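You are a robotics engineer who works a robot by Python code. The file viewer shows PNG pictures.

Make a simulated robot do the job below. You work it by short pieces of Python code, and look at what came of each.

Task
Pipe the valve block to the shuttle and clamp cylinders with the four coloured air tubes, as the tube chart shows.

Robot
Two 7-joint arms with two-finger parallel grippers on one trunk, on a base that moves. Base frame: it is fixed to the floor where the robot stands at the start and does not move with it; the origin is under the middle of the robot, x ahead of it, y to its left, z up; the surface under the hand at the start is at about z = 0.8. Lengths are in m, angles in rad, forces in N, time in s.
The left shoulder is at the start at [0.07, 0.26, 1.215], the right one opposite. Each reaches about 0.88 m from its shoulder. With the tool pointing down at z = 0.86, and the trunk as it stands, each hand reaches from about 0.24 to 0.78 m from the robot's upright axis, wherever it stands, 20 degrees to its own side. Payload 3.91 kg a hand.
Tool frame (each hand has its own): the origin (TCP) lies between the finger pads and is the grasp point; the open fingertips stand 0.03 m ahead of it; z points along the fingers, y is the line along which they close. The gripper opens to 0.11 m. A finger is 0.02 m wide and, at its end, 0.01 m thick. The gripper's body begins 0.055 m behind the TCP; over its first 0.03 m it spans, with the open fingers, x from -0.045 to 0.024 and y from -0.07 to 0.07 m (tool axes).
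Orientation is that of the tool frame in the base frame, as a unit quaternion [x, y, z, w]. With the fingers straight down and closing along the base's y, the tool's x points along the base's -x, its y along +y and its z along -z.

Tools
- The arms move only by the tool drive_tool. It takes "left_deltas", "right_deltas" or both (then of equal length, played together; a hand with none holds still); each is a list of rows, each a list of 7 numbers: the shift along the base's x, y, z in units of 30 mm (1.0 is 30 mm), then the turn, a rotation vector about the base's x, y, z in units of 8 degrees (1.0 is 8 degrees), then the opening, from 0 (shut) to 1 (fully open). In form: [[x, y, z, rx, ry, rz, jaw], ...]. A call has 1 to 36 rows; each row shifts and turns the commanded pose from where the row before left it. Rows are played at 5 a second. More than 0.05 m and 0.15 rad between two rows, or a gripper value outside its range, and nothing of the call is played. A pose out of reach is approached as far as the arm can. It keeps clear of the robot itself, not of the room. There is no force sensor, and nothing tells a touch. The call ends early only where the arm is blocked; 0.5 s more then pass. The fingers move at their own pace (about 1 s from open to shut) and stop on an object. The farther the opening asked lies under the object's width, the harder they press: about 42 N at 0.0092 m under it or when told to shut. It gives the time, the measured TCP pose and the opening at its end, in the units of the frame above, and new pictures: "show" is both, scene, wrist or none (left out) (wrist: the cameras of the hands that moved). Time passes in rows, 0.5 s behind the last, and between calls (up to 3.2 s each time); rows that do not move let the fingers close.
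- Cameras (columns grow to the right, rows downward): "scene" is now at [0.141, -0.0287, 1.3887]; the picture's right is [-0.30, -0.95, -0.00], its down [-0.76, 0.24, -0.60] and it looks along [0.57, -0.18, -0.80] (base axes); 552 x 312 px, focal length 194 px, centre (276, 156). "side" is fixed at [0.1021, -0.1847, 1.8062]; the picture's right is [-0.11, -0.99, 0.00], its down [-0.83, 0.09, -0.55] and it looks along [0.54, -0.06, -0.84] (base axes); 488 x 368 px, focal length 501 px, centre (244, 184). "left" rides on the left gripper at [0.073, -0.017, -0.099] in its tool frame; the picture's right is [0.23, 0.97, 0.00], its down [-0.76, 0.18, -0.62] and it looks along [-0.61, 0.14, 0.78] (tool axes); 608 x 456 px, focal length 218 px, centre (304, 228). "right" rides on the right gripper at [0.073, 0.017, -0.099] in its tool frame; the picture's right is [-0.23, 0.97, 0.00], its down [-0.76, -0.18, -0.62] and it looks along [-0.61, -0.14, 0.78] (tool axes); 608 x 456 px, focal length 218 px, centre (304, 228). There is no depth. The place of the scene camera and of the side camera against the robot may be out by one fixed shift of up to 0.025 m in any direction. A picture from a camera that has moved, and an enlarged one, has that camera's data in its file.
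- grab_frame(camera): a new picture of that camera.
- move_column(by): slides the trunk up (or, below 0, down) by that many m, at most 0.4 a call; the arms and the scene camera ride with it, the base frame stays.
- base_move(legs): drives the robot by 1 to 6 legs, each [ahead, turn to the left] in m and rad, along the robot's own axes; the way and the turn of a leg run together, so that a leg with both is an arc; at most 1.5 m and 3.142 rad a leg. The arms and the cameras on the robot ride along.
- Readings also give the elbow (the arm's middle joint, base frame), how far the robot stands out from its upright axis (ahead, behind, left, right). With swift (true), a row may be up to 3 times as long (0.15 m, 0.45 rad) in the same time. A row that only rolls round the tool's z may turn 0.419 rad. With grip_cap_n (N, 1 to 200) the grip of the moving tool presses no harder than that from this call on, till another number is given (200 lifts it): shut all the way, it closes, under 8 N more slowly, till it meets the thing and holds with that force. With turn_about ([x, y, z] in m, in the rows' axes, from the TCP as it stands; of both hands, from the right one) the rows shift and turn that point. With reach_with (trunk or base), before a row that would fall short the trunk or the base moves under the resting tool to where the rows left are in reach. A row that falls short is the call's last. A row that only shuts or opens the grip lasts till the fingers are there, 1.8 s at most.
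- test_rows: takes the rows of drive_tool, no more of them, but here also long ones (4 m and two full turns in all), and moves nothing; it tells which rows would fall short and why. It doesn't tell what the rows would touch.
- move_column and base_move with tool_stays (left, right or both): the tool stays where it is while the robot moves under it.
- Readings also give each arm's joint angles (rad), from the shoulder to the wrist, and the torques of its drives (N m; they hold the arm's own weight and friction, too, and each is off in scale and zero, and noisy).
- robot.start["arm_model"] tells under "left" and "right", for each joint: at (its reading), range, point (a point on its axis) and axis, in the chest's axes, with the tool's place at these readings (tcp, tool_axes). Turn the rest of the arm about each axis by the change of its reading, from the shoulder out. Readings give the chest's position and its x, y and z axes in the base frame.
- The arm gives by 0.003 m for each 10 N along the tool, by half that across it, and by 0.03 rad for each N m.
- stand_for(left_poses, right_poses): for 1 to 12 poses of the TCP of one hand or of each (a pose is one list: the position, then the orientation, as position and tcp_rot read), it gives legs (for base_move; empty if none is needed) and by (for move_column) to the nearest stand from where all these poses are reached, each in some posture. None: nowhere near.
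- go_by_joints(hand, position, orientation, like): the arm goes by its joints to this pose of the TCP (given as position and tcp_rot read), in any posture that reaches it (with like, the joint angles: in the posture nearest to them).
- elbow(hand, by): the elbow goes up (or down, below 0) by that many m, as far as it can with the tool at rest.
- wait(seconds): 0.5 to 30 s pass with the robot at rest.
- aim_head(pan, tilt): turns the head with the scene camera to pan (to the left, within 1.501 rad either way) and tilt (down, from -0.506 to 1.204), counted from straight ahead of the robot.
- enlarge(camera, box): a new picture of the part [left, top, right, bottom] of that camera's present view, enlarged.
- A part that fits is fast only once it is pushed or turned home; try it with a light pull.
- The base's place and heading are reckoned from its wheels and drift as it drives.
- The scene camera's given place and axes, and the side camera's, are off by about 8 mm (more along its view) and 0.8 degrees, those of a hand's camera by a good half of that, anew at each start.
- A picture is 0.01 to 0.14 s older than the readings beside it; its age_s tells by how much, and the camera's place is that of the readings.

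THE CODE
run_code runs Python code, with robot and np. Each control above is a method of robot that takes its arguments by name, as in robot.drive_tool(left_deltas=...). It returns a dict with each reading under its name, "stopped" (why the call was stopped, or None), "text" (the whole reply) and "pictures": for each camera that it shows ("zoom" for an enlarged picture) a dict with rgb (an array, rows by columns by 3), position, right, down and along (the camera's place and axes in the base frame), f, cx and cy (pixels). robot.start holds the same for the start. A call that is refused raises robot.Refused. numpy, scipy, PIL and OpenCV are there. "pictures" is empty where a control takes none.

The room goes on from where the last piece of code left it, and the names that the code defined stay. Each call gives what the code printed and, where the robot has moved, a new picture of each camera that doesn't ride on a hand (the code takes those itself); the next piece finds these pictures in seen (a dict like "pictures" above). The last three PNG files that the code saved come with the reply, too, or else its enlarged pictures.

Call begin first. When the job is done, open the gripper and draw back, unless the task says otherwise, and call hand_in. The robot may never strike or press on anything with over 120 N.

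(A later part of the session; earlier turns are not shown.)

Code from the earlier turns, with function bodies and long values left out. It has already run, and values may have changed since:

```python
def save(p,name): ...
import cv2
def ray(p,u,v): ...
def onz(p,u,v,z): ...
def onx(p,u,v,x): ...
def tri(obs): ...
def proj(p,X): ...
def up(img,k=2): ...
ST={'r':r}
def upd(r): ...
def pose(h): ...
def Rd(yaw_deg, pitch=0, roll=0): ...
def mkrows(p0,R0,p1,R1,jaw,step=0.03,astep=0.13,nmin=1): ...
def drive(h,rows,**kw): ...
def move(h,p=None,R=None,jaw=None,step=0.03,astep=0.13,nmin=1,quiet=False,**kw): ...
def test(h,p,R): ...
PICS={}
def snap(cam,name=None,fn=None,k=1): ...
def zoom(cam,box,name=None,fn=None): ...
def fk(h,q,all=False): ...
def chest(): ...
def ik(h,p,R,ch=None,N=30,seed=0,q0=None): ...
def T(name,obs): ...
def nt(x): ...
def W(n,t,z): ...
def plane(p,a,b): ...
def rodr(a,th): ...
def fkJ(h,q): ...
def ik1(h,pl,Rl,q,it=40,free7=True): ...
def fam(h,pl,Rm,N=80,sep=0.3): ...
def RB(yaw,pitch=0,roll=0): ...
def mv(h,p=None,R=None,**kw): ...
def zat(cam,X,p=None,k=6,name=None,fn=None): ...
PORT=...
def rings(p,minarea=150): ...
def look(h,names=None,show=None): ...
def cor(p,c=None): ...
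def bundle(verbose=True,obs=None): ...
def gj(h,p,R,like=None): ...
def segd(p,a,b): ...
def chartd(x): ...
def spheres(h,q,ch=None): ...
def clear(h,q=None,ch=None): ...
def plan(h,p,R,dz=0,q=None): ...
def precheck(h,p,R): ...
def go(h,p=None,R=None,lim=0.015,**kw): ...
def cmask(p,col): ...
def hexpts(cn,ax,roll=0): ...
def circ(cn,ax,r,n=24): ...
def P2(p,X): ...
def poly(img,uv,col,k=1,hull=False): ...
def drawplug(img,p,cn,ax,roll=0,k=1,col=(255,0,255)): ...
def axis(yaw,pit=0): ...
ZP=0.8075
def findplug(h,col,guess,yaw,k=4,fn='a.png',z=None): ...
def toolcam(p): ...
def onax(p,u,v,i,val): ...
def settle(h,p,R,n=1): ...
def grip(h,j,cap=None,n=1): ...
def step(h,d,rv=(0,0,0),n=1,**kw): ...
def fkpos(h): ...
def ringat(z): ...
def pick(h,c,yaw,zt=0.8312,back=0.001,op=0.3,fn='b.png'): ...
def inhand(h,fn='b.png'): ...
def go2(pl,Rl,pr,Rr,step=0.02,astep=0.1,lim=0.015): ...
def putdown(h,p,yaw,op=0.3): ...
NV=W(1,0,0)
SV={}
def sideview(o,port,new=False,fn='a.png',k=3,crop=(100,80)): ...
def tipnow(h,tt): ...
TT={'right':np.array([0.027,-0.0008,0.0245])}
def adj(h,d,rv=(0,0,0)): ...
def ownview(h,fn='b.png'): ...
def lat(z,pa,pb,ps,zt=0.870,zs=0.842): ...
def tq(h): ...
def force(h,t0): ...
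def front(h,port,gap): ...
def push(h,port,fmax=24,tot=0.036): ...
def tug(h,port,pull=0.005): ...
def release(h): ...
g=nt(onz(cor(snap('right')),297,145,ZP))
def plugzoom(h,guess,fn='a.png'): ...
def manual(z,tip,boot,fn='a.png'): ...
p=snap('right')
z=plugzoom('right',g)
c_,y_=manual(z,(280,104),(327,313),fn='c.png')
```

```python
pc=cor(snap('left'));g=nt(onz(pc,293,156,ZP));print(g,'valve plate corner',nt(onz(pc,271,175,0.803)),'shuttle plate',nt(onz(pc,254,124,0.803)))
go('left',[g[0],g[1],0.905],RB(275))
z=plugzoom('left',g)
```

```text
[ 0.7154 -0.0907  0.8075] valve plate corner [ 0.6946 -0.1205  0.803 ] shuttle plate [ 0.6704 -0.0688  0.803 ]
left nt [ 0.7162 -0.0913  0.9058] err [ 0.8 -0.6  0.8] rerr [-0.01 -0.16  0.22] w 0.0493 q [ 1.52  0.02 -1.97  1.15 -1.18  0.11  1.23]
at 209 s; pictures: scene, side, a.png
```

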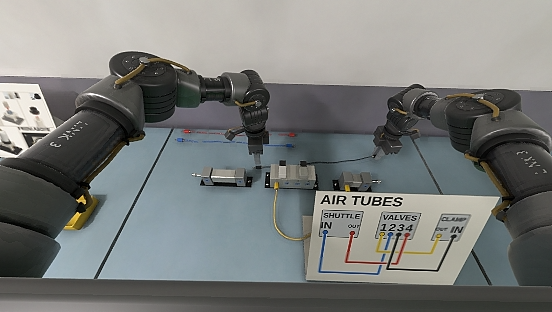

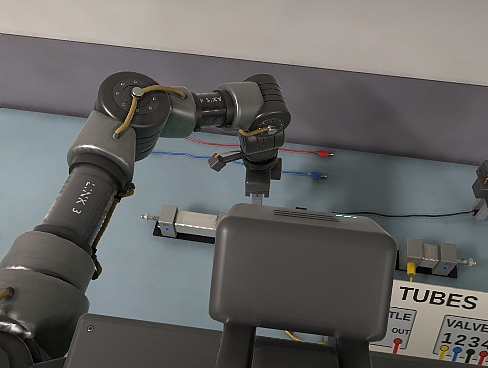

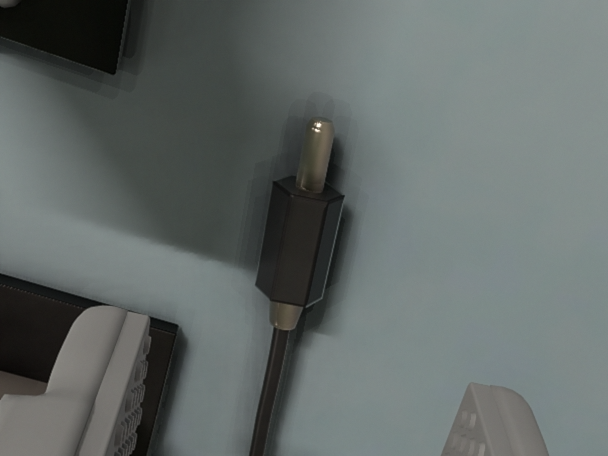

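```python
c_,y_=manual(z,(322,123),(283,325),fn='c.png')
pick('left',c_,y_,fn='b.png')
go2([0.712,-0.085,0.92],RB(275),[0.76,-0.57,0.92],RB(95))
go2([0.69,-0.06,1.01],RB(272),[0.71,-0.545,1.01],RB(92))
```

```text
len 0.04580329699236207 [ 0.7149 -0.0938  0.8075] 96.69695324090392
left nt [ 0.7157 -0.0957  0.8556] err [ 0.7 -0.9  0.6] rerr [ 0.24 -0.1  -0.1 ] w 0.0334 q [ 1.43 -0.02 -2.01  1.02 -1.13  0.09  1.18]
left nt [ 0.7141 -0.0939  0.8304] err [-0.9  0.9 -0.8] rerr [ 0.32 -0.02 -0.1 ] w 0.0334 q [ 1.38 -0.04 -2.03  0.96 -1.09  0.09  1.15]
left width 0.0145 [ 0.7144 -0.0939  0.8302]
left [ 0.7106 -0.0857  0.922 ] err [-1.4 -0.7  2. ] 0.0145 [ 1.54  0.06 -1.95  1.21 -1.2   0.11  1.24] chart 0.231 body wall 0.161 body
right [ 0.7609 -0.5727  0.92  ] err [ 0.9 -2.7 -0. ] 0.014 [ 1.57  0.61 -2.06  1.06 -1.14  0.23  0.43] chart 0.140 upper wall 0.113 body
left [ 0.692  -0.0583  1.0098] err [ 2.   1.7 -0.2] 0.0145 [ 1.74  0.17 -1.93  1.48 -1.25  0.2   1.32] chart 0.228 body wall 0.183 body
right [ 0.7087 -0.544   1.0084] err [-1.3  1.  -1.6] 0.014 [ 1.79  0.75 -2.04  1.51 -1.26  0.18  0.74] chart 0.155 body wall 0.166 body
at 217 s; pictures: scene, side, c.png, b.png
```

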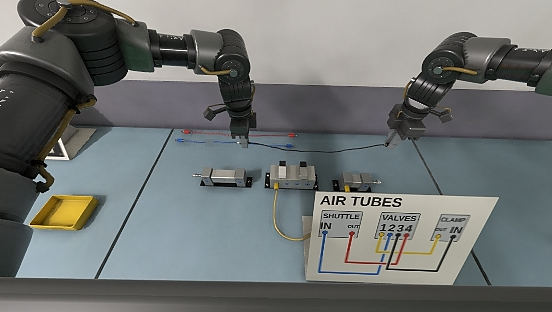

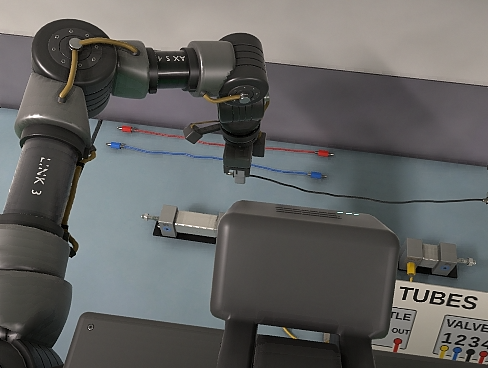

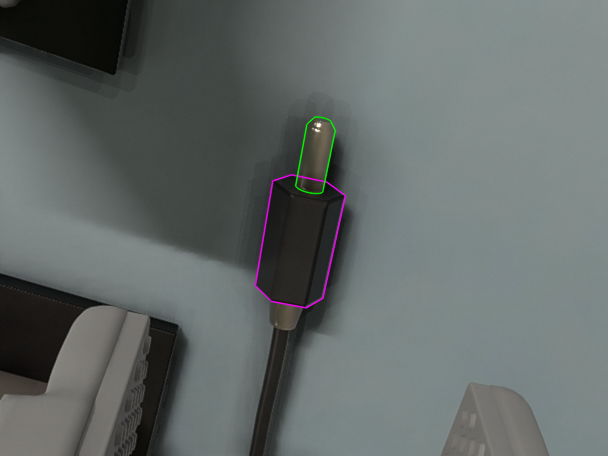

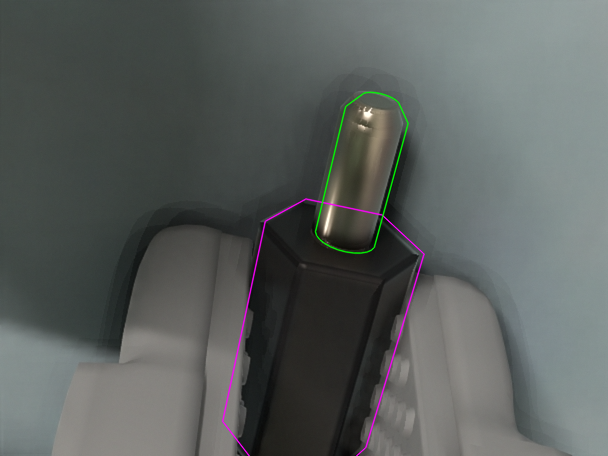

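```python
go2([0.55,-0.02,1.01],RB(270),[0.592,-0.50,1.01],RB(95))
go2([0.53,-0.05,0.97],RB(255),[0.585,-0.495,0.97],RB(180))
TT['right']=np.array([0.0282,0,0.0245])
go2([0.52,-0.06,0.86],RB(250),front('right','clIN',0.022),RB(180),step=0.015)
snap('right',fn='b.png',k=2)
```

```text
left [ 0.5493 -0.0195  1.0102] err [-0.7  0.5  0.2] 0.0145 [ 1.81  0.33 -1.95  2.17 -1.21  0.02  1.77] chart 0.204 body wall 0.325 body
right [ 0.5923 -0.4988  1.0111] err [0.3 1.2 1.1] 0.014 [ 1.88  0.86 -2.08  2.09 -1.24  0.05  1.13] chart 0.043 body wall 0.281 body
left [ 0.529  -0.0512  0.9702] err [-1.  -1.2  0.2] 0.0145 [ 1.71  0.23 -1.97  2.15 -1.19 -0.09  1.59] chart 0.177 body wall 0.319 upper
right [ 0.5864 -0.4943  0.9716] err [1.4 0.7 1.6] 0.014 [ 1.83  0.83 -2.17  2.08 -1.13 -0.04 -0.35] chart 0.068 body wall 0.264 cam
left [ 0.5211 -0.0601  0.8583] err [ 1.1 -0.1 -1.7] 0.0145 [ 1.49  0.18 -2.09  1.97 -1.1  -0.28  1.38] chart 0.153 j5 wall 0.316 upper
right [ 0.5753 -0.4942  0.8661] err [ 0.4  1.  -0.5] 0.014 [ 1.55  0.81 -2.15  1.96 -1.01 -0.23 -0.46] chart 0.042 j6 wall 0.275 cam
at 225 s; pictures: scene, side, b.png
```

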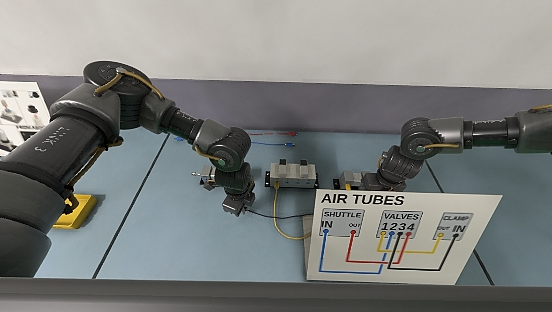

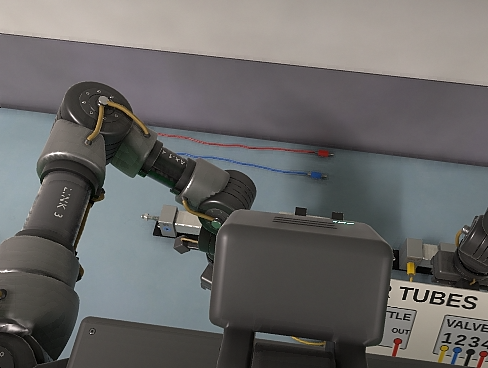

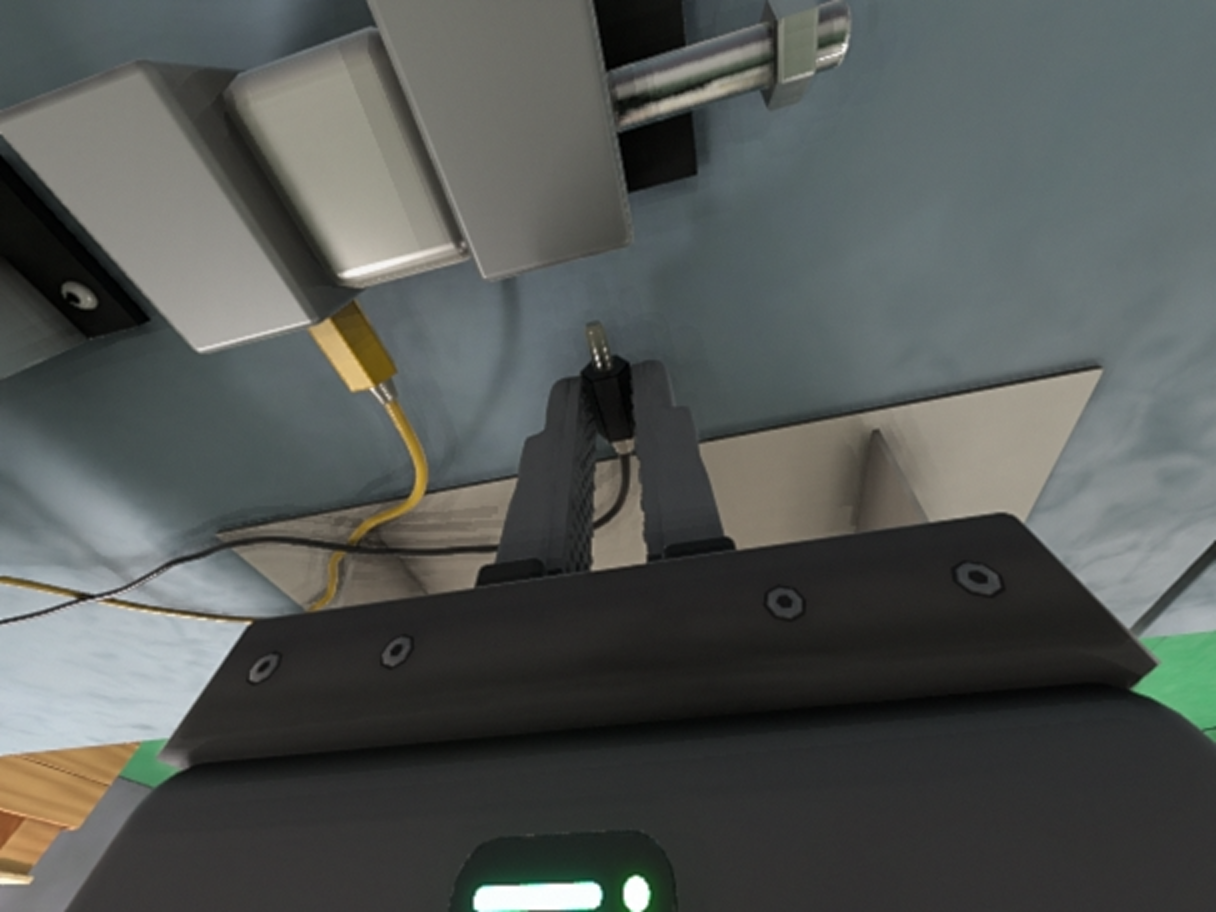

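```python
putdown('left',[0.52,-0.07],65)
go('left',[0.55,-0.13,0.95],RB(270,15),jaw=0.7)
go('left',[0.56,-0.31,0.935],RB(275,33));print(clear('left'))
sideview('left','clIN',True,fn='c.png')
adj('right',[18,0,0])
sideview('left','clIN');z=ownview('right')
```

```text
left nt [ 0.521  -0.0715  0.8513] err [ 1.  -1.5  1.3] rerr [-0.01 -0.26 -0.26] w 0.0145 q [ 1.47  0.14 -2.1   1.95 -1.09 -0.29  1.29]
left nt [ 0.517  -0.0682  0.8293] err [-3.   1.8 -3.2]  w 0.0145 q [ 1.43  0.15 -2.12  1.91 -1.07 -0.32  1.25]
left width 0.0332 [ 0.517  -0.0698  0.8299]
left nt [ 0.521  -0.07    0.9024] err [1.  0.  2.4]  w 0.0332 q [ 1.56  0.16 -2.05  2.04 -1.14 -0.23  1.36]
left nt [ 0.5502 -0.127   0.9502] err [0.2 3.  0.2] rerr [ 0.05  0.36 -0.09] w 0.0773 q [ 1.55  0.25 -1.87  2.   -1.04 -0.16  1.66]
left nt [ 0.5576 -0.3122  0.9335] err [-2.4 -2.2 -1.5] rerr [0.09 0.02 0.29] w 0.0773 q [ 1.38 -0.03 -1.79  1.68 -0.79 -0.29  1.62]
    chart 0.025 body wall 0.319 upper
chart 0.025 body wall 0.319 upper
ring anchored, shift px [-3.4  3.8]
px/mm 11.9 image-up is (n,t,z) [ 0.   -0.42  0.91]
tip [ 0.6222 -0.4937  0.8425] w 0.014
ring not seen, old anchor
px/mm 11.9 image-up is (n,t,z) [ 0.   -0.42  0.91]
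at 233 s; pictures: scene, side, c.png, a.png, b.png
```

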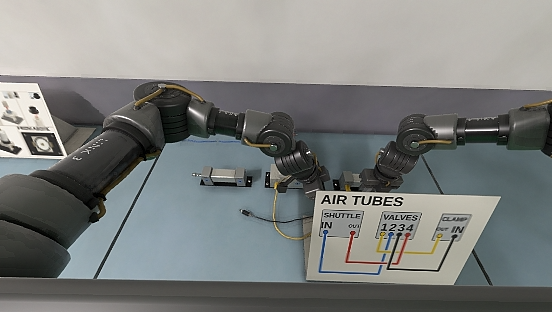

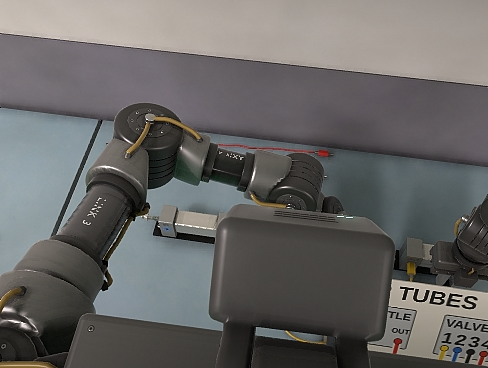

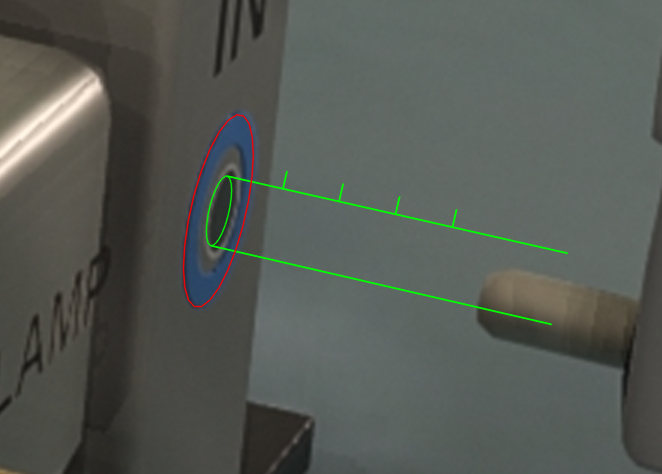

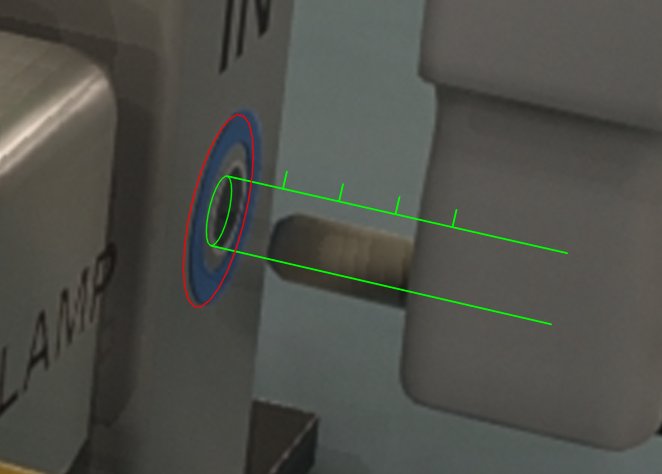

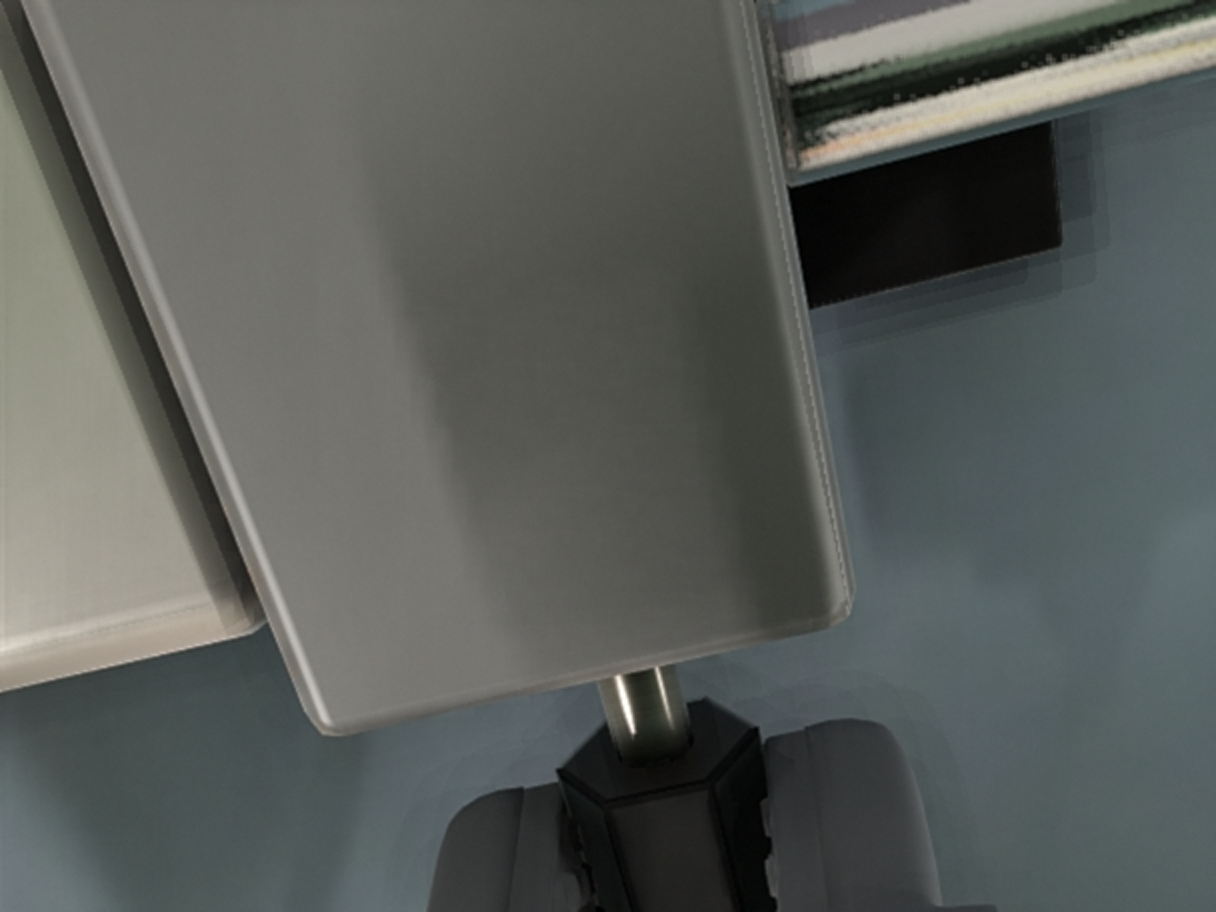

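```python
_rings0=rings
def ringshift(z,X):
    im=cv2.GaussianBlur(z['rgb'].astype(np.float32),(0,0),0.7);b=(im[...,2]-im[...,0])/(im.sum(2)/3+10)
    el=P2(z,circ(X,NV,0.0083,60)).astype(np.float32);inn=P2(z,circ(X,NV,0.0054,60)).astype(np.float32)
    T_=np.zeros(b.shape,np.uint8);cv2.fillPoly(T_,[((el-.5)*16).astype(np.int32)],255,cv2.LINE_AA,4);cv2.fillPoly(T_,[((inn-.5)*16).astype(np.int32)],0,cv2.LINE_AA,4)
    x,y,w,h_=cv2.boundingRect(T_);M=22
    if x<M+4 or y<M+4 or x+w>608-M-4 or y+h_>456-M-4: return None
    t=T_[y-4:y+h_+4,x-4:x+w+4].astype(np.float32);s=np.clip(b,0,0.8)[y-4-M:y+h_+4+M,x-4-M:x+w+4+M].astype(np.float32)
    c=cv2.matchTemplate(s,t,cv2.TM_CCOEFF_NORMED);c=cv2.resize(c,None,fx=4,fy=4,interpolation=cv2.INTER_CUBIC);_,mx,_,loc=cv2.minMaxLoc(c)
    return ((np.array(loc)+.5)/4-.5-M) if mx>0.6 else None
def sideview(o,port,new=False,fn='a.png',k=3):
    X=PORT[port]
    if new or SV.get('key')!=(o,port):
        p=cor(snap(o));uv=proj(p,X-NV*0.012);l=int(np.clip(uv[0]-50,0,506));t=int(np.clip(uv[1]-38,0,379))
        SV.update(key=(o,port),box=[l,t,l+101,t+76],cam=None)
    zz=zoom(o,SV['box']);z=cor(zz)
    if SV['cam'] is None: SV['cam']=z
    z=dict(SV['cam']);z['rgb']=zz['rgb'];d=ringshift(z,X)
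    if d is not None: z['cx']+=d[0];z['cy']+=d[1];SV['cam']=z;print('ring anchored, shift px',np.round(d,1))
    else: print('ring not seen, old anchor')
    v=X-z['position'];v/=np.linalg.norm(v);pe=np.cross(NV,v);pe/=np.linalg.norm(pe)
    if pe[2]<0:pe=-pe
    SV['pe']=nt(pe);SV['z']=z;img=up(z['rgb'],k)
    for s in(-1,1): poly(img,P2(z,[X+pe*0.003*s-NV*0.03,X+pe*0.003*s]),(0,255,0),k)
    poly(img,P2(z,circ(X,NV,0.003)),(0,255,0),k);poly(img,P2(z,circ(X,NV,0.0083)),(255,0,0),k)
    for d in(0.005,0.01,0.015,0.02): poly(img,P2(z,[X+pe*0.003-NV*d,X+pe*0.0045-NV*d]),(0,255,0),k)
    c=proj(z,X-NV*0.01)*k;sc=z['f']/(X-z['position']).dot(z['along'])/1000*k
    hw,hh=int(sc*28),int(sc*20);l=int(max(0,c[0]-hw));t=int(max(0,c[1]-hh));img=img[t:t+2*hh,l:l+2*hw]
    if (proj(z,X+pe*0.001)-proj(z,X))[1]>0: img=img[::-1,::-1]
    save(np.ascontiguousarray(img),fn);print('px/mm %.1f'%sc,'image-up is (n,t,z)',np.round(SV['pe'],2))
lat(z,(318,738),(856,615),(640,680),zs=0.840)
```

```text
cap [ 0.6276 -0.4789  0.87  ] [ 0.6279 -0.51    0.87  ] w 0.0311 stem [ 0.6135 -0.4939  0.84  ] stem - centre mm 0.5
at 233 s; pictures: none, as the robot has not moved
```

```python
adj('right',[0,-0.4,2.0]);sideview('left','clIN')
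```

```text
tip [ 0.6204 -0.4962  0.8445] w 0.014
ring anchored, shift px [-1.4  0.6]
px/mm 11.9 image-up is (n,t,z) [ 0.   -0.42  0.91]
at 234 s; pictures: scene, side, a.png
```

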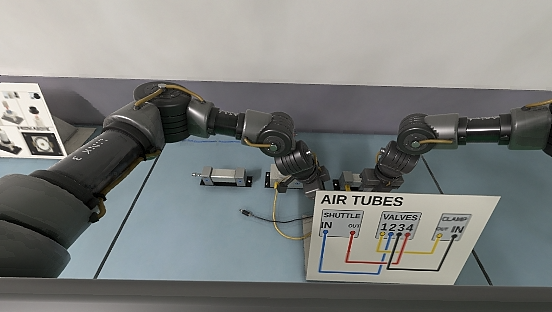

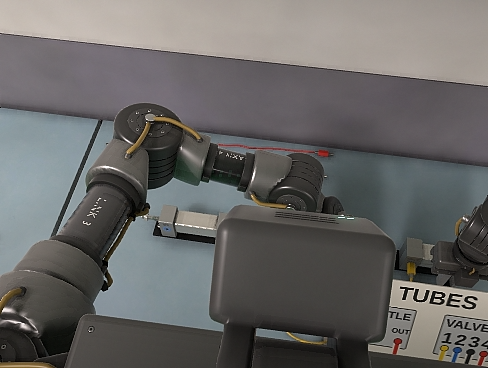

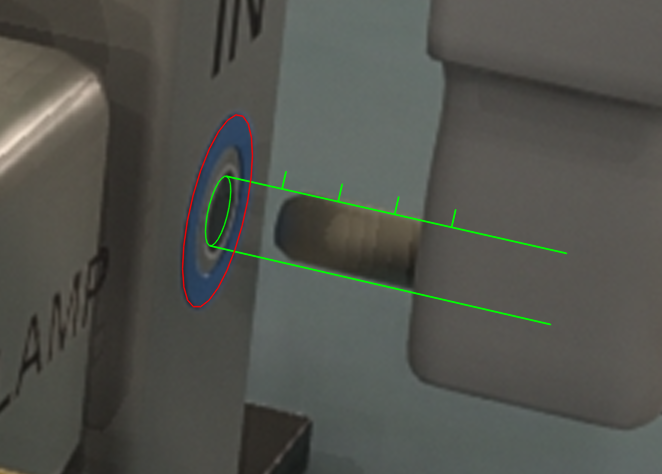

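```python
def home(h,port,o,fn='a.png'):
    dep=push(h,port)
    if dep<10: print('NOT HOME');sideview(o,port);return
    tug(h,port,0.004)
    if (tipnow(h,TT[h])[0]-nt(PORT[port])[0])*1000<dep-2.5: print('came back out');sideview(o,port);return
    release(h);sideview(o,port,fn=fn)
home('right','clIN','left')
```

```text
cmd 3 depth -1.8 lag 0.1 dt 0.7 dz -0.1 [-0.4  0.   1.4] 0.014
cmd 6 depth 1.2 lag 0.1 dt 0.1 dz 0.1 [ 1.2  1.7 -1.5] 0.014
cmd 9 depth 2.6 lag 1.7 dt 1.0 dz -1.0 [ 1.7 -1.5  0.1] 0.014
cmd 12 depth 5.8 lag 1.5 dt 1.4 dz -1.4 [ 4.8  0.7 -0.4] 0.014
cmd 15 depth 8.8 lag 1.6 dt 1.1 dz -0.8 [ 3.2 -2.5  5.6] 0.014
cmd 18 depth 10.0 lag 3.3 dt 0.2 dz -0.1 [ 5.6 -1.7  1.9] 0.014
cmd 21 depth 11.4 lag 5.0 dt 1.4 dz -1.5 [11.2 -3.7  3. ] 0.014
cmd 24 depth 12.0 lag 7.3 dt 0.5 dz -1.3 [13.2 -2.5  5. ] 0.014
cmd 27 depth 14.9 lag 7.5 dt 2.0 dz -0.0 [12.7 -3.7  5.1] 0.014
cmd 30 depth 14.8 lag 10.5 dt 2.0 dz -0.1 [17.9 -3.5  5.4] 0.014
cmd 33 depth 14.9 lag 13.4 dt 2.0 dz -0.1 [21.  -4.7 10. ] 0.014
cmd 36 depth 14.8 lag 16.5 dt 1.9 dz -0.3 [27.4 -4.5 10.7] 0.014
tug -16.5 depth 14.8 [ 0.4 -1.1  1. ]
tug -4.0 depth 15.9 [-7.2 -1.9  0.5]
tug 4.0 depth 15.9 [-1.9 -2.   1.1]
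right width 0.0264 [ 0.6113 -0.4964  0.8685]
ring anchored, shift px [-0.1  0.6]
px/mm 11.9 image-up is (n,t,z) [ 0.   -0.42  0.91]
at 245 s; pictures: scene, side, a.png
```

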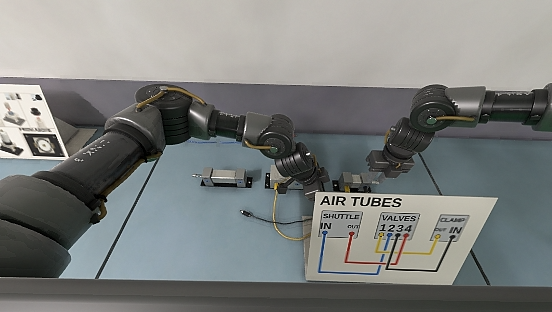

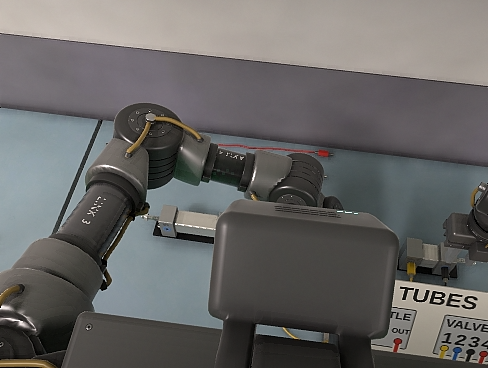

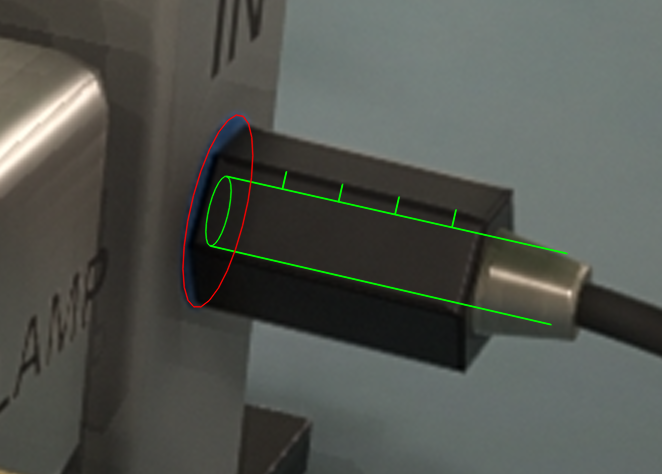

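```python
go('right',[0.60,-0.49,0.97],RB(180))
go('left',[0.555,-0.15,0.96],RB(270,15),jaw=0.45)
go('left',[0.52,-0.07,0.89],RB(245))
z=plugzoom('left',[0.52,-0.07])
plan('left',front('left','p3',0.022),RB(180))
```

```text
right nt [ 0.5976 -0.491   0.97  ] err [-2.4 -1.  -0. ] rerr [-0.26 -0.2  -0.09] w 0.0264 q [ 1.74  0.83 -2.06  2.02 -1.2  -0.05 -0.39]
left nt [ 0.5574 -0.1485  0.9594] err [ 2.4  1.5 -0.6] rerr [-0.26 -0.02 -0.12] w 0.0493 q [ 1.59  0.19 -1.85  1.96 -1.05 -0.13  1.7 ]
    chart 0.102 body wall 0.314 upper
left nt [ 0.5198 -0.0707  0.8913] err [-0.2 -0.7  1.3] rerr [0.31 0.14 0.25] w 0.0493 q [ 1.53  0.16 -2.04  2.02 -1.16 -0.23  1.36]
   [ 0.34 -0.37 -0.57  1.48 -0.28 -1.98 -2.24] 0.03 chart 0.037 j5 wall 0.277 cam
   [ 1.59 -0.35 -2.23  1.4  -0.92  0.12  0.19] 0.05 chart 0.043 j6 wall 0.277 cam
   [ 0.38 -0.32 -0.74  1.49  0.09 -1.98 -2.46] 0.03 chart 0.023 j5 wall 0.277 cam
   [ 1.24 -0.23 -1.65  1.25 -1.46 -0.3  -0.12] 0.01 chart 0.043 j6 wall 0.277 cam
at 249 s; pictures: scene, side, a.png
```

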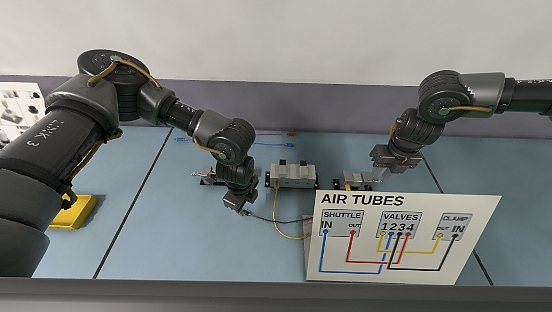

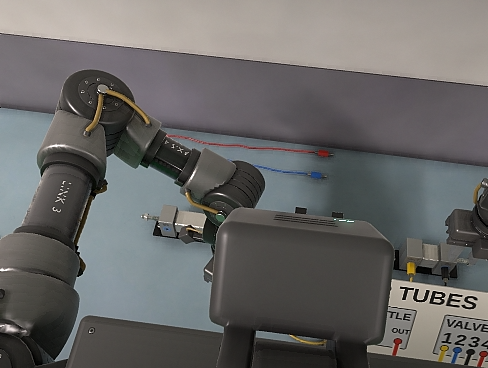

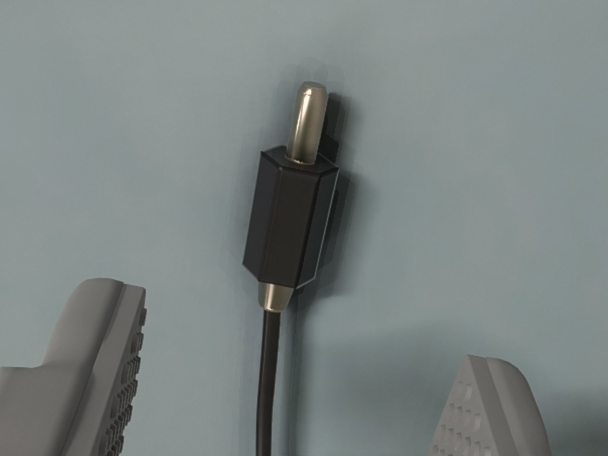

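```python
c_,y_=manual(z,(313,86),(273,306),fn='c.png')
pick('left',c_,y_,fn='c.png')
TT['left']=np.array([0.0275,0,0.0232])
go('left',[0.53,-0.08,0.91],None)
f_=front('left','p3',0.022)
go('left',[f_[0],-0.16,0.91],RB(190),step=0.015)
go('left',[f_[0],f_[1],0.91],RB(180),step=0.015)
go('left',f_,RB(180),step=0.015)
go('right',[0.597,-0.46,0.96],RB(90),jaw=0.7)
go('right',[0.578,-0.385,0.945],RB(85,20));print(clear('right'))
sideview('right','p3',True);z=ownview('left')
```

```text
len 0.04575422668197311 [ 0.5177 -0.0666  0.8075] 67.01952533106291
left nt [ 0.5193 -0.0677  0.8558] err [ 2.  -0.2  0.8] rerr [ 0.15 -0.05 -0.28] w 0.0332 q [ 1.46  0.16 -2.07  1.95 -1.13 -0.29  1.33]
left nt [ 0.5168 -0.0689  0.8299] err [-0.5 -1.3 -1.3] rerr [-0.26  0.   -0.23] w 0.0332 q [ 1.4   0.16 -2.1   1.89 -1.08 -0.34  1.27]
left width 0.0142 [ 0.5169 -0.0691  0.8298]
left nt [ 0.5298 -0.0779  0.9102] err [-0.2  2.1  0.2]  w 0.0142 q [ 1.59  0.15 -2.01  2.02 -1.17 -0.17  1.4 ]
left nt [ 0.5746 -0.1632  0.9092] err [ 0.3 -3.2 -0.8] rerr [-0.23 -0.1   0.16] w 0.0142 q [ 1.62 -0.08 -2.07  1.69 -1.06 -0.01  0.34]
left nt [ 0.5756 -0.2443  0.9106] err [1.3 1.6 0.6] rerr [0.13 0.1  0.14] w 0.0142 q [ 1.61 -0.29 -2.06  1.45 -1.08  0.1   0.16]
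    chart 0.049 j6 wall 0.274 cam
left nt [ 0.5729 -0.2473  0.8659] err [-1.4 -1.3  0.2] rerr [ 0.18 -0.37  0.14] w 0.0142 q [ 1.52 -0.31 -2.09  1.37 -1.07  0.04  0.12]
    chart 0.042 j6 wall 0.277 cam
right nt [ 0.5977 -0.4606  0.9621] err [ 0.7 -0.6  2.1] rerr [ 0.07 -0.09  0.09] w 0.0771 q [ 1.71  0.78 -1.96  2.05 -1.26 -0.05  1.27]
    chart 0.047 body wall 0.277 body
right nt [ 0.5797 -0.3851  0.9445] err [ 1.7 -0.1 -0.5] rerr [ 0.03 -0.06 -0.17] w 0.0771 q [ 1.52  0.85 -1.86  2.1  -0.96 -0.1   1.3 ]
    chart 0.038 body wall 0.296 body
chart 0.038 body wall 0.296 body
ring anchored, shift px [-7.4  1.4]
px/mm 13.2 image-up is (n,t,z) [-0.    0.57  0.82]
at 263 s; pictures: scene, side, c.png, a.png, b.png
```

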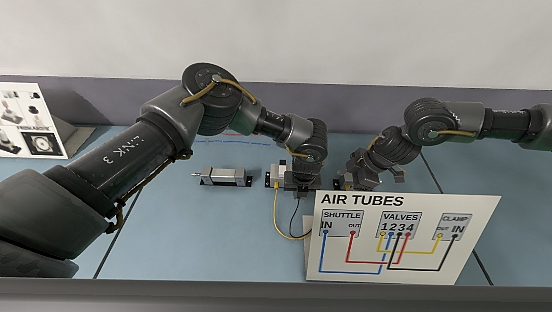

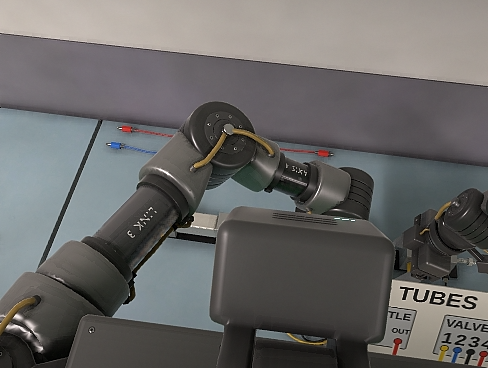

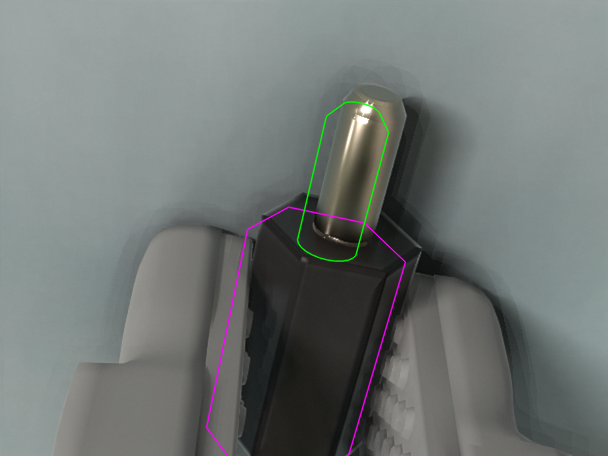

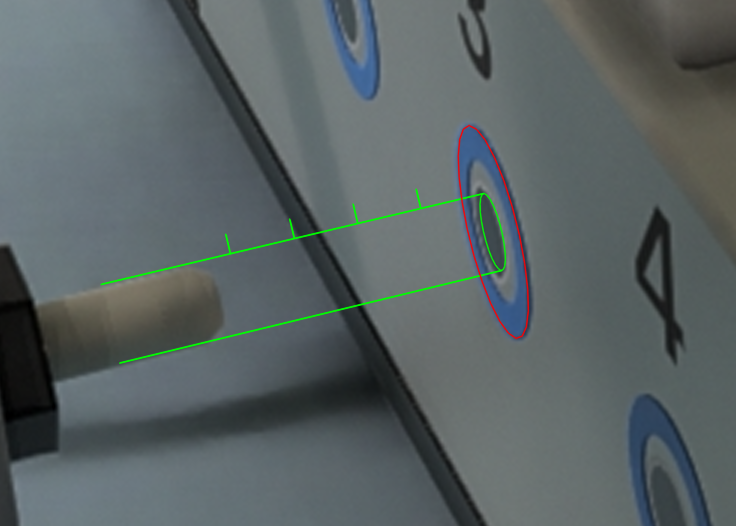

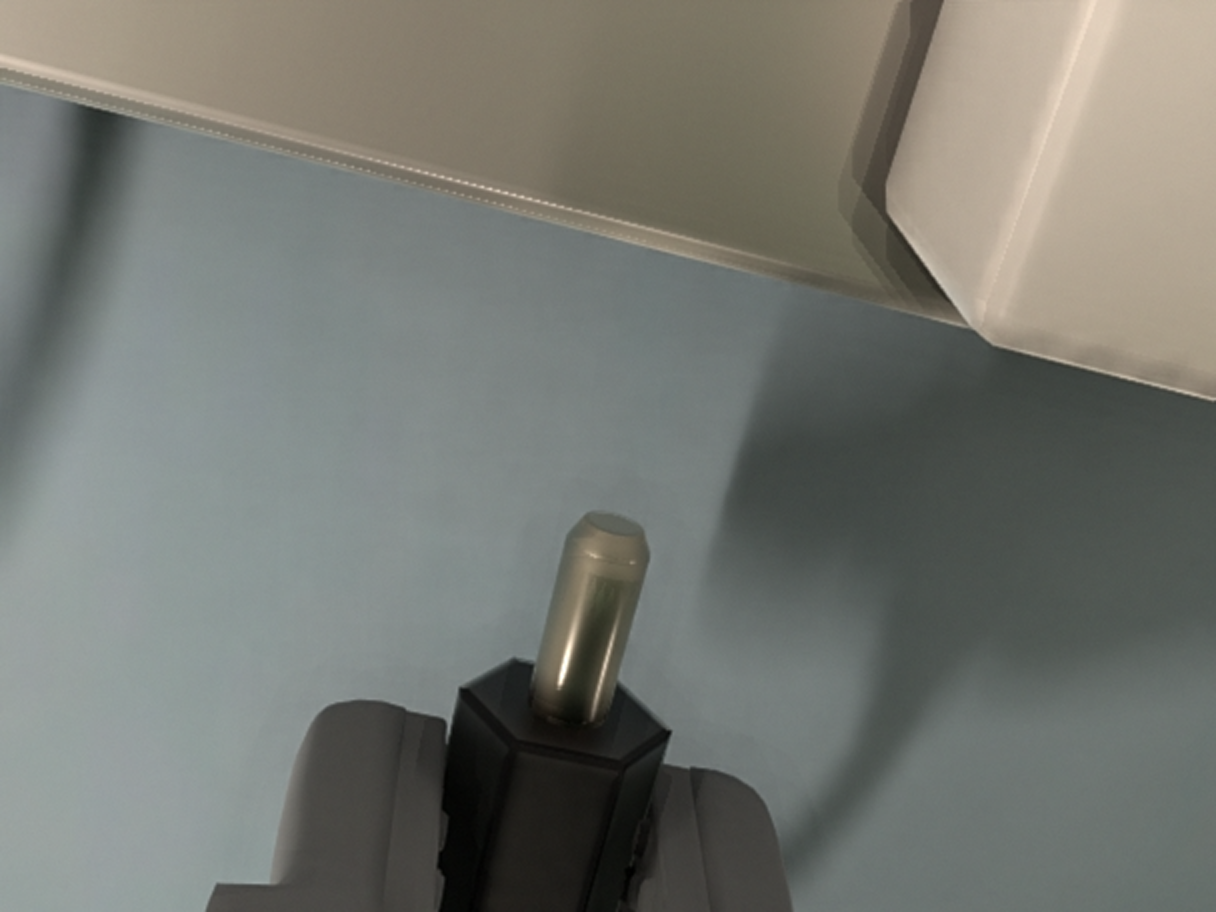

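```python
TT['left']=np.array([0.0285,0,0.0232])
adj('left',[18,0.9,-0.2]);sideview('right','p3');z=ownview('left')
```

```text
tip [ 0.6181 -0.2448  0.8426] w 0.0142
ring anchored, shift px [-0.9  0.4]
px/mm 13.2 image-up is (n,t,z) [-0.    0.57  0.82]
at 264 s; pictures: scene, side, a.png, b.png
```

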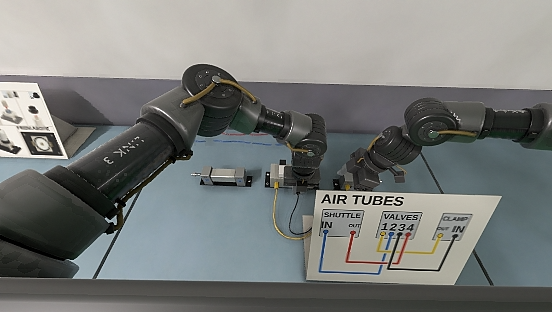

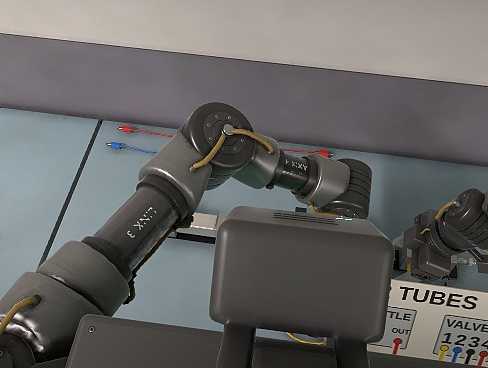

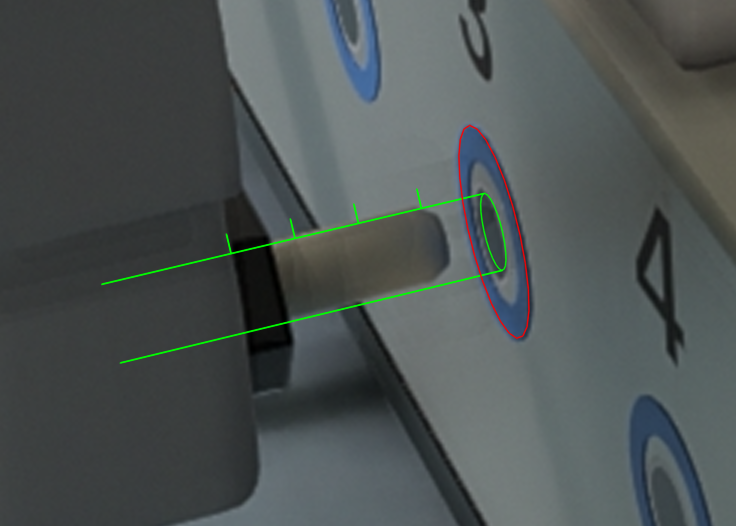

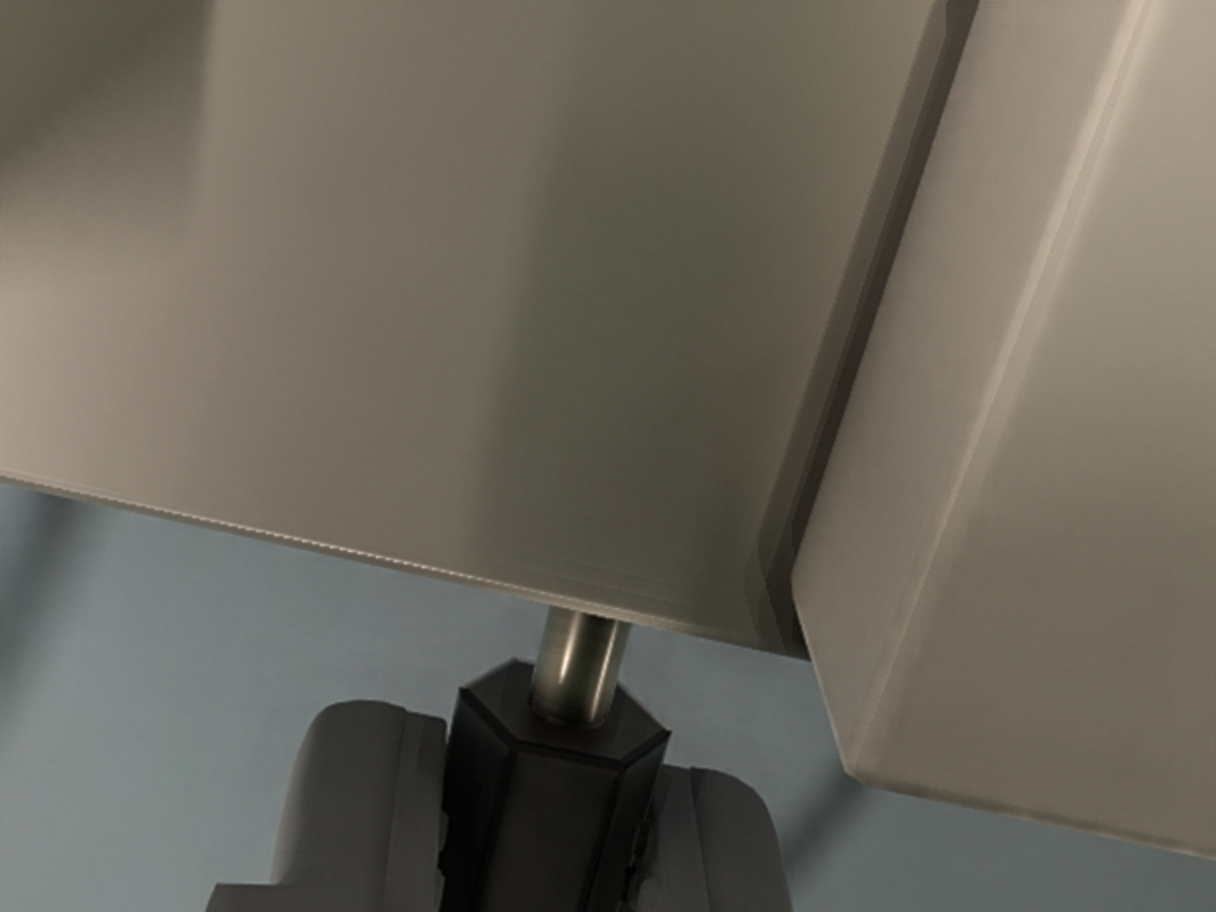

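```python
home('left','p3','right');snap('right',fn='b.png',k=2)
```

```text
cmd 3 depth -2.1 lag -0.5 dt -0.8 dz 1.1 [0.2 0.3 1.4] 0.0142
cmd 6 depth 1.7 lag -1.3 dt 0.2 dz 0.3 [ 2.6 -0.4  0.7] 0.0142
cmd 9 depth 2.9 lag 0.4 dt 0.6 dz -0.4 [ 5.  -0.8  3.5] 0.0142
cmd 12 depth 5.5 lag 0.9 dt -0.4 dz -1.2 [5.5 0.2 4.8] 0.0142
cmd 15 depth 7.6 lag 1.8 dt -0.8 dz -0.4 [ 9.4 -1.4  1.4] 0.0142
cmd 18 depth 9.4 lag 3.0 dt 0.4 dz -0.9 [13.4 -1.8  0.9] 0.0142
cmd 21 depth 9.5 lag 5.9 dt -0.8 dz -0.9 [20.8 -3.   1.9] 0.0142
cmd 24 depth 14.5 lag 3.9 dt 0.2 dz -0.7 [17.1 -2.8 -2.1] 0.0142
cmd 27 depth 14.5 lag 6.9 dt 0.2 dz -0.7 [21.4 -1.2  2.2] 0.0142
cmd 30 depth 14.5 lag 9.8 dt 0.2 dz -0.7 [31.1 -2.9  4.3] 0.0142
tug -9.8 depth 14.5 [8.3 0.4 1.4]
tug -4.0 depth 14.5 [-3.5  1.5  2.5]
tug 4.0 depth 14.4 [5.8 0.2 4.6]
left width 0.0263 [ 0.6125 -0.2447  0.8643]
ring anchored, shift px [-1.6 -0.6]
px/mm 13.2 image-up is (n,t,z) [-0.    0.57  0.82]
at 273 s; pictures: scene, side, a.png, b.png
```

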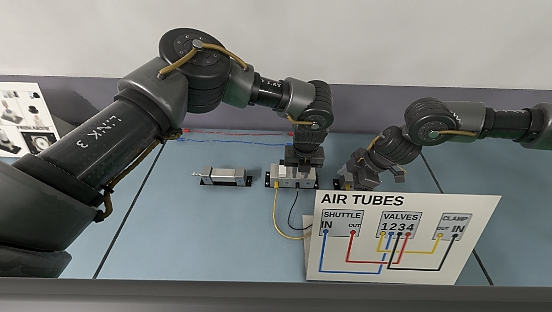

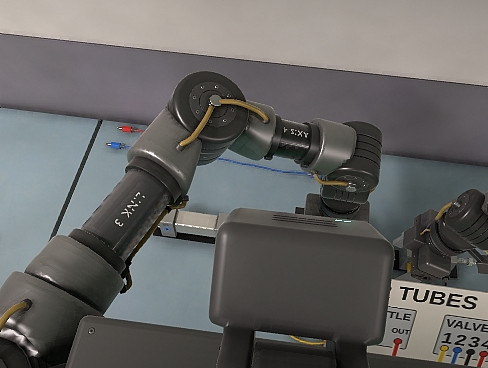

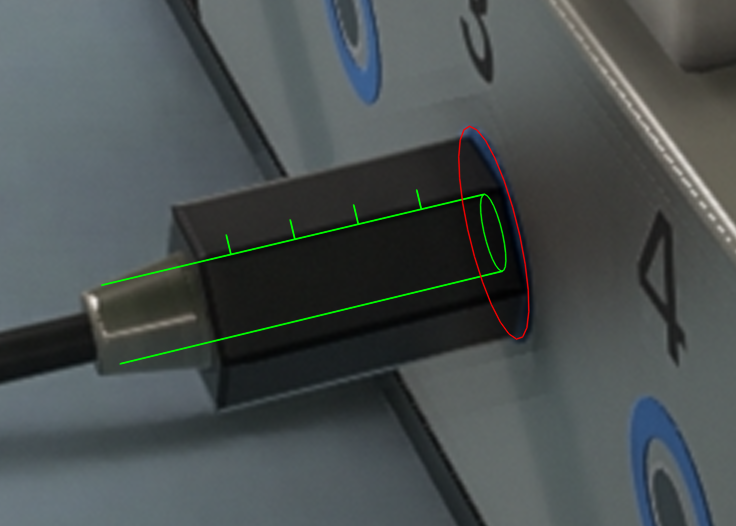

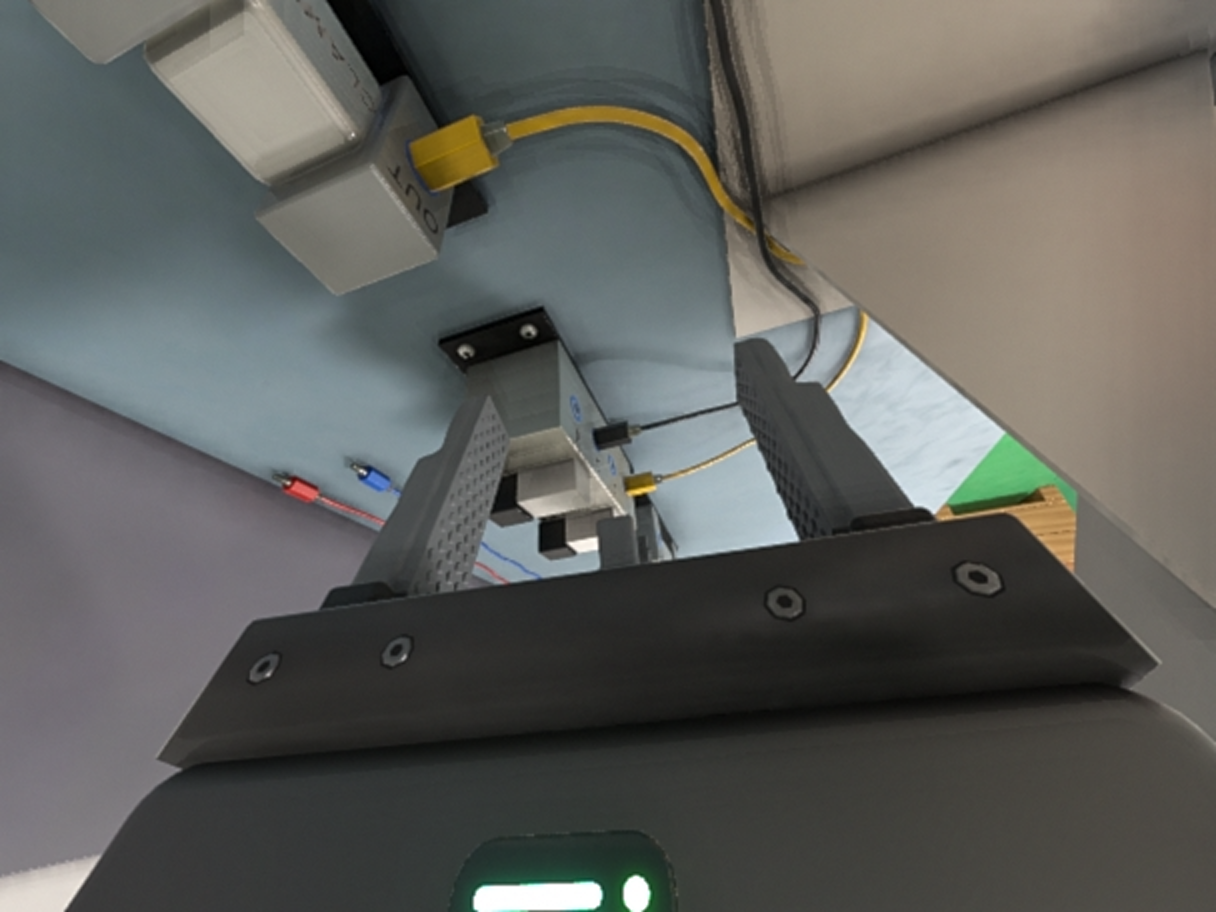

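```python
go('left',[0.62,-0.15,0.97],RB(200))
go('left',[0.64,0.22,0.97],RB(270),jaw=0.45)
go('right',[0.62,-0.36,0.98],RB(90),jaw=0.45)
go('right',[0.68,-0.24,0.98],RB(90))
print(ST['r']['robot x, y, heading'])
r=upd(robot.base_move(legs=[[0.09,0]]));print(r['robot x, y, heading'],nt(pose('left')[0]),nt(pose('right')[0]),clear('left'),clear('right'))
snap('left','l9',fn='a.png',k=2);snap('right','r9',fn='b.png',k=2)
```

```text
left nt [ 0.6199 -0.1505  0.9684] err [-0.1 -0.5 -1.6] rerr [-0.12  0.11  0.01] w 0.0263 q [ 1.67 -0.   -1.91  1.61 -1.23  0.09  0.36]
left nt [0.6382 0.2223 0.9699] err [-1.8  2.3 -0.1] rerr [-0.14  0.18  0.09] w 0.0496 q [ 1.76  0.84 -2.05  1.74 -1.21  0.07  0.86]
right nt [ 0.6197 -0.3599  0.9794] err [-0.3  0.1 -0.6] rerr [0.04 0.32 0.09] w 0.0488 q [ 1.72  0.5  -1.95  1.95 -1.24  0.02  1.45]
    chart 0.067 body wall 0.253 body
right nt [ 0.6808 -0.2401  0.9823] err [ 0.8 -0.1  2.3] rerr [-0.07  0.09 -0.07] w 0.0488 q [ 1.71  0.14 -1.97  1.52 -1.2   0.15  1.41]
[0.0884, -0.2021, -0.242]
[0.1735, -0.2229, -0.24] [0.726  0.2248 0.9695] [ 0.7699 -0.2378  0.9829] chart 0.443 upper wall 0.148 body chart 0.169 upper wall 0.106 body
at 282 s; pictures: scene, side, a.png, b.png
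```

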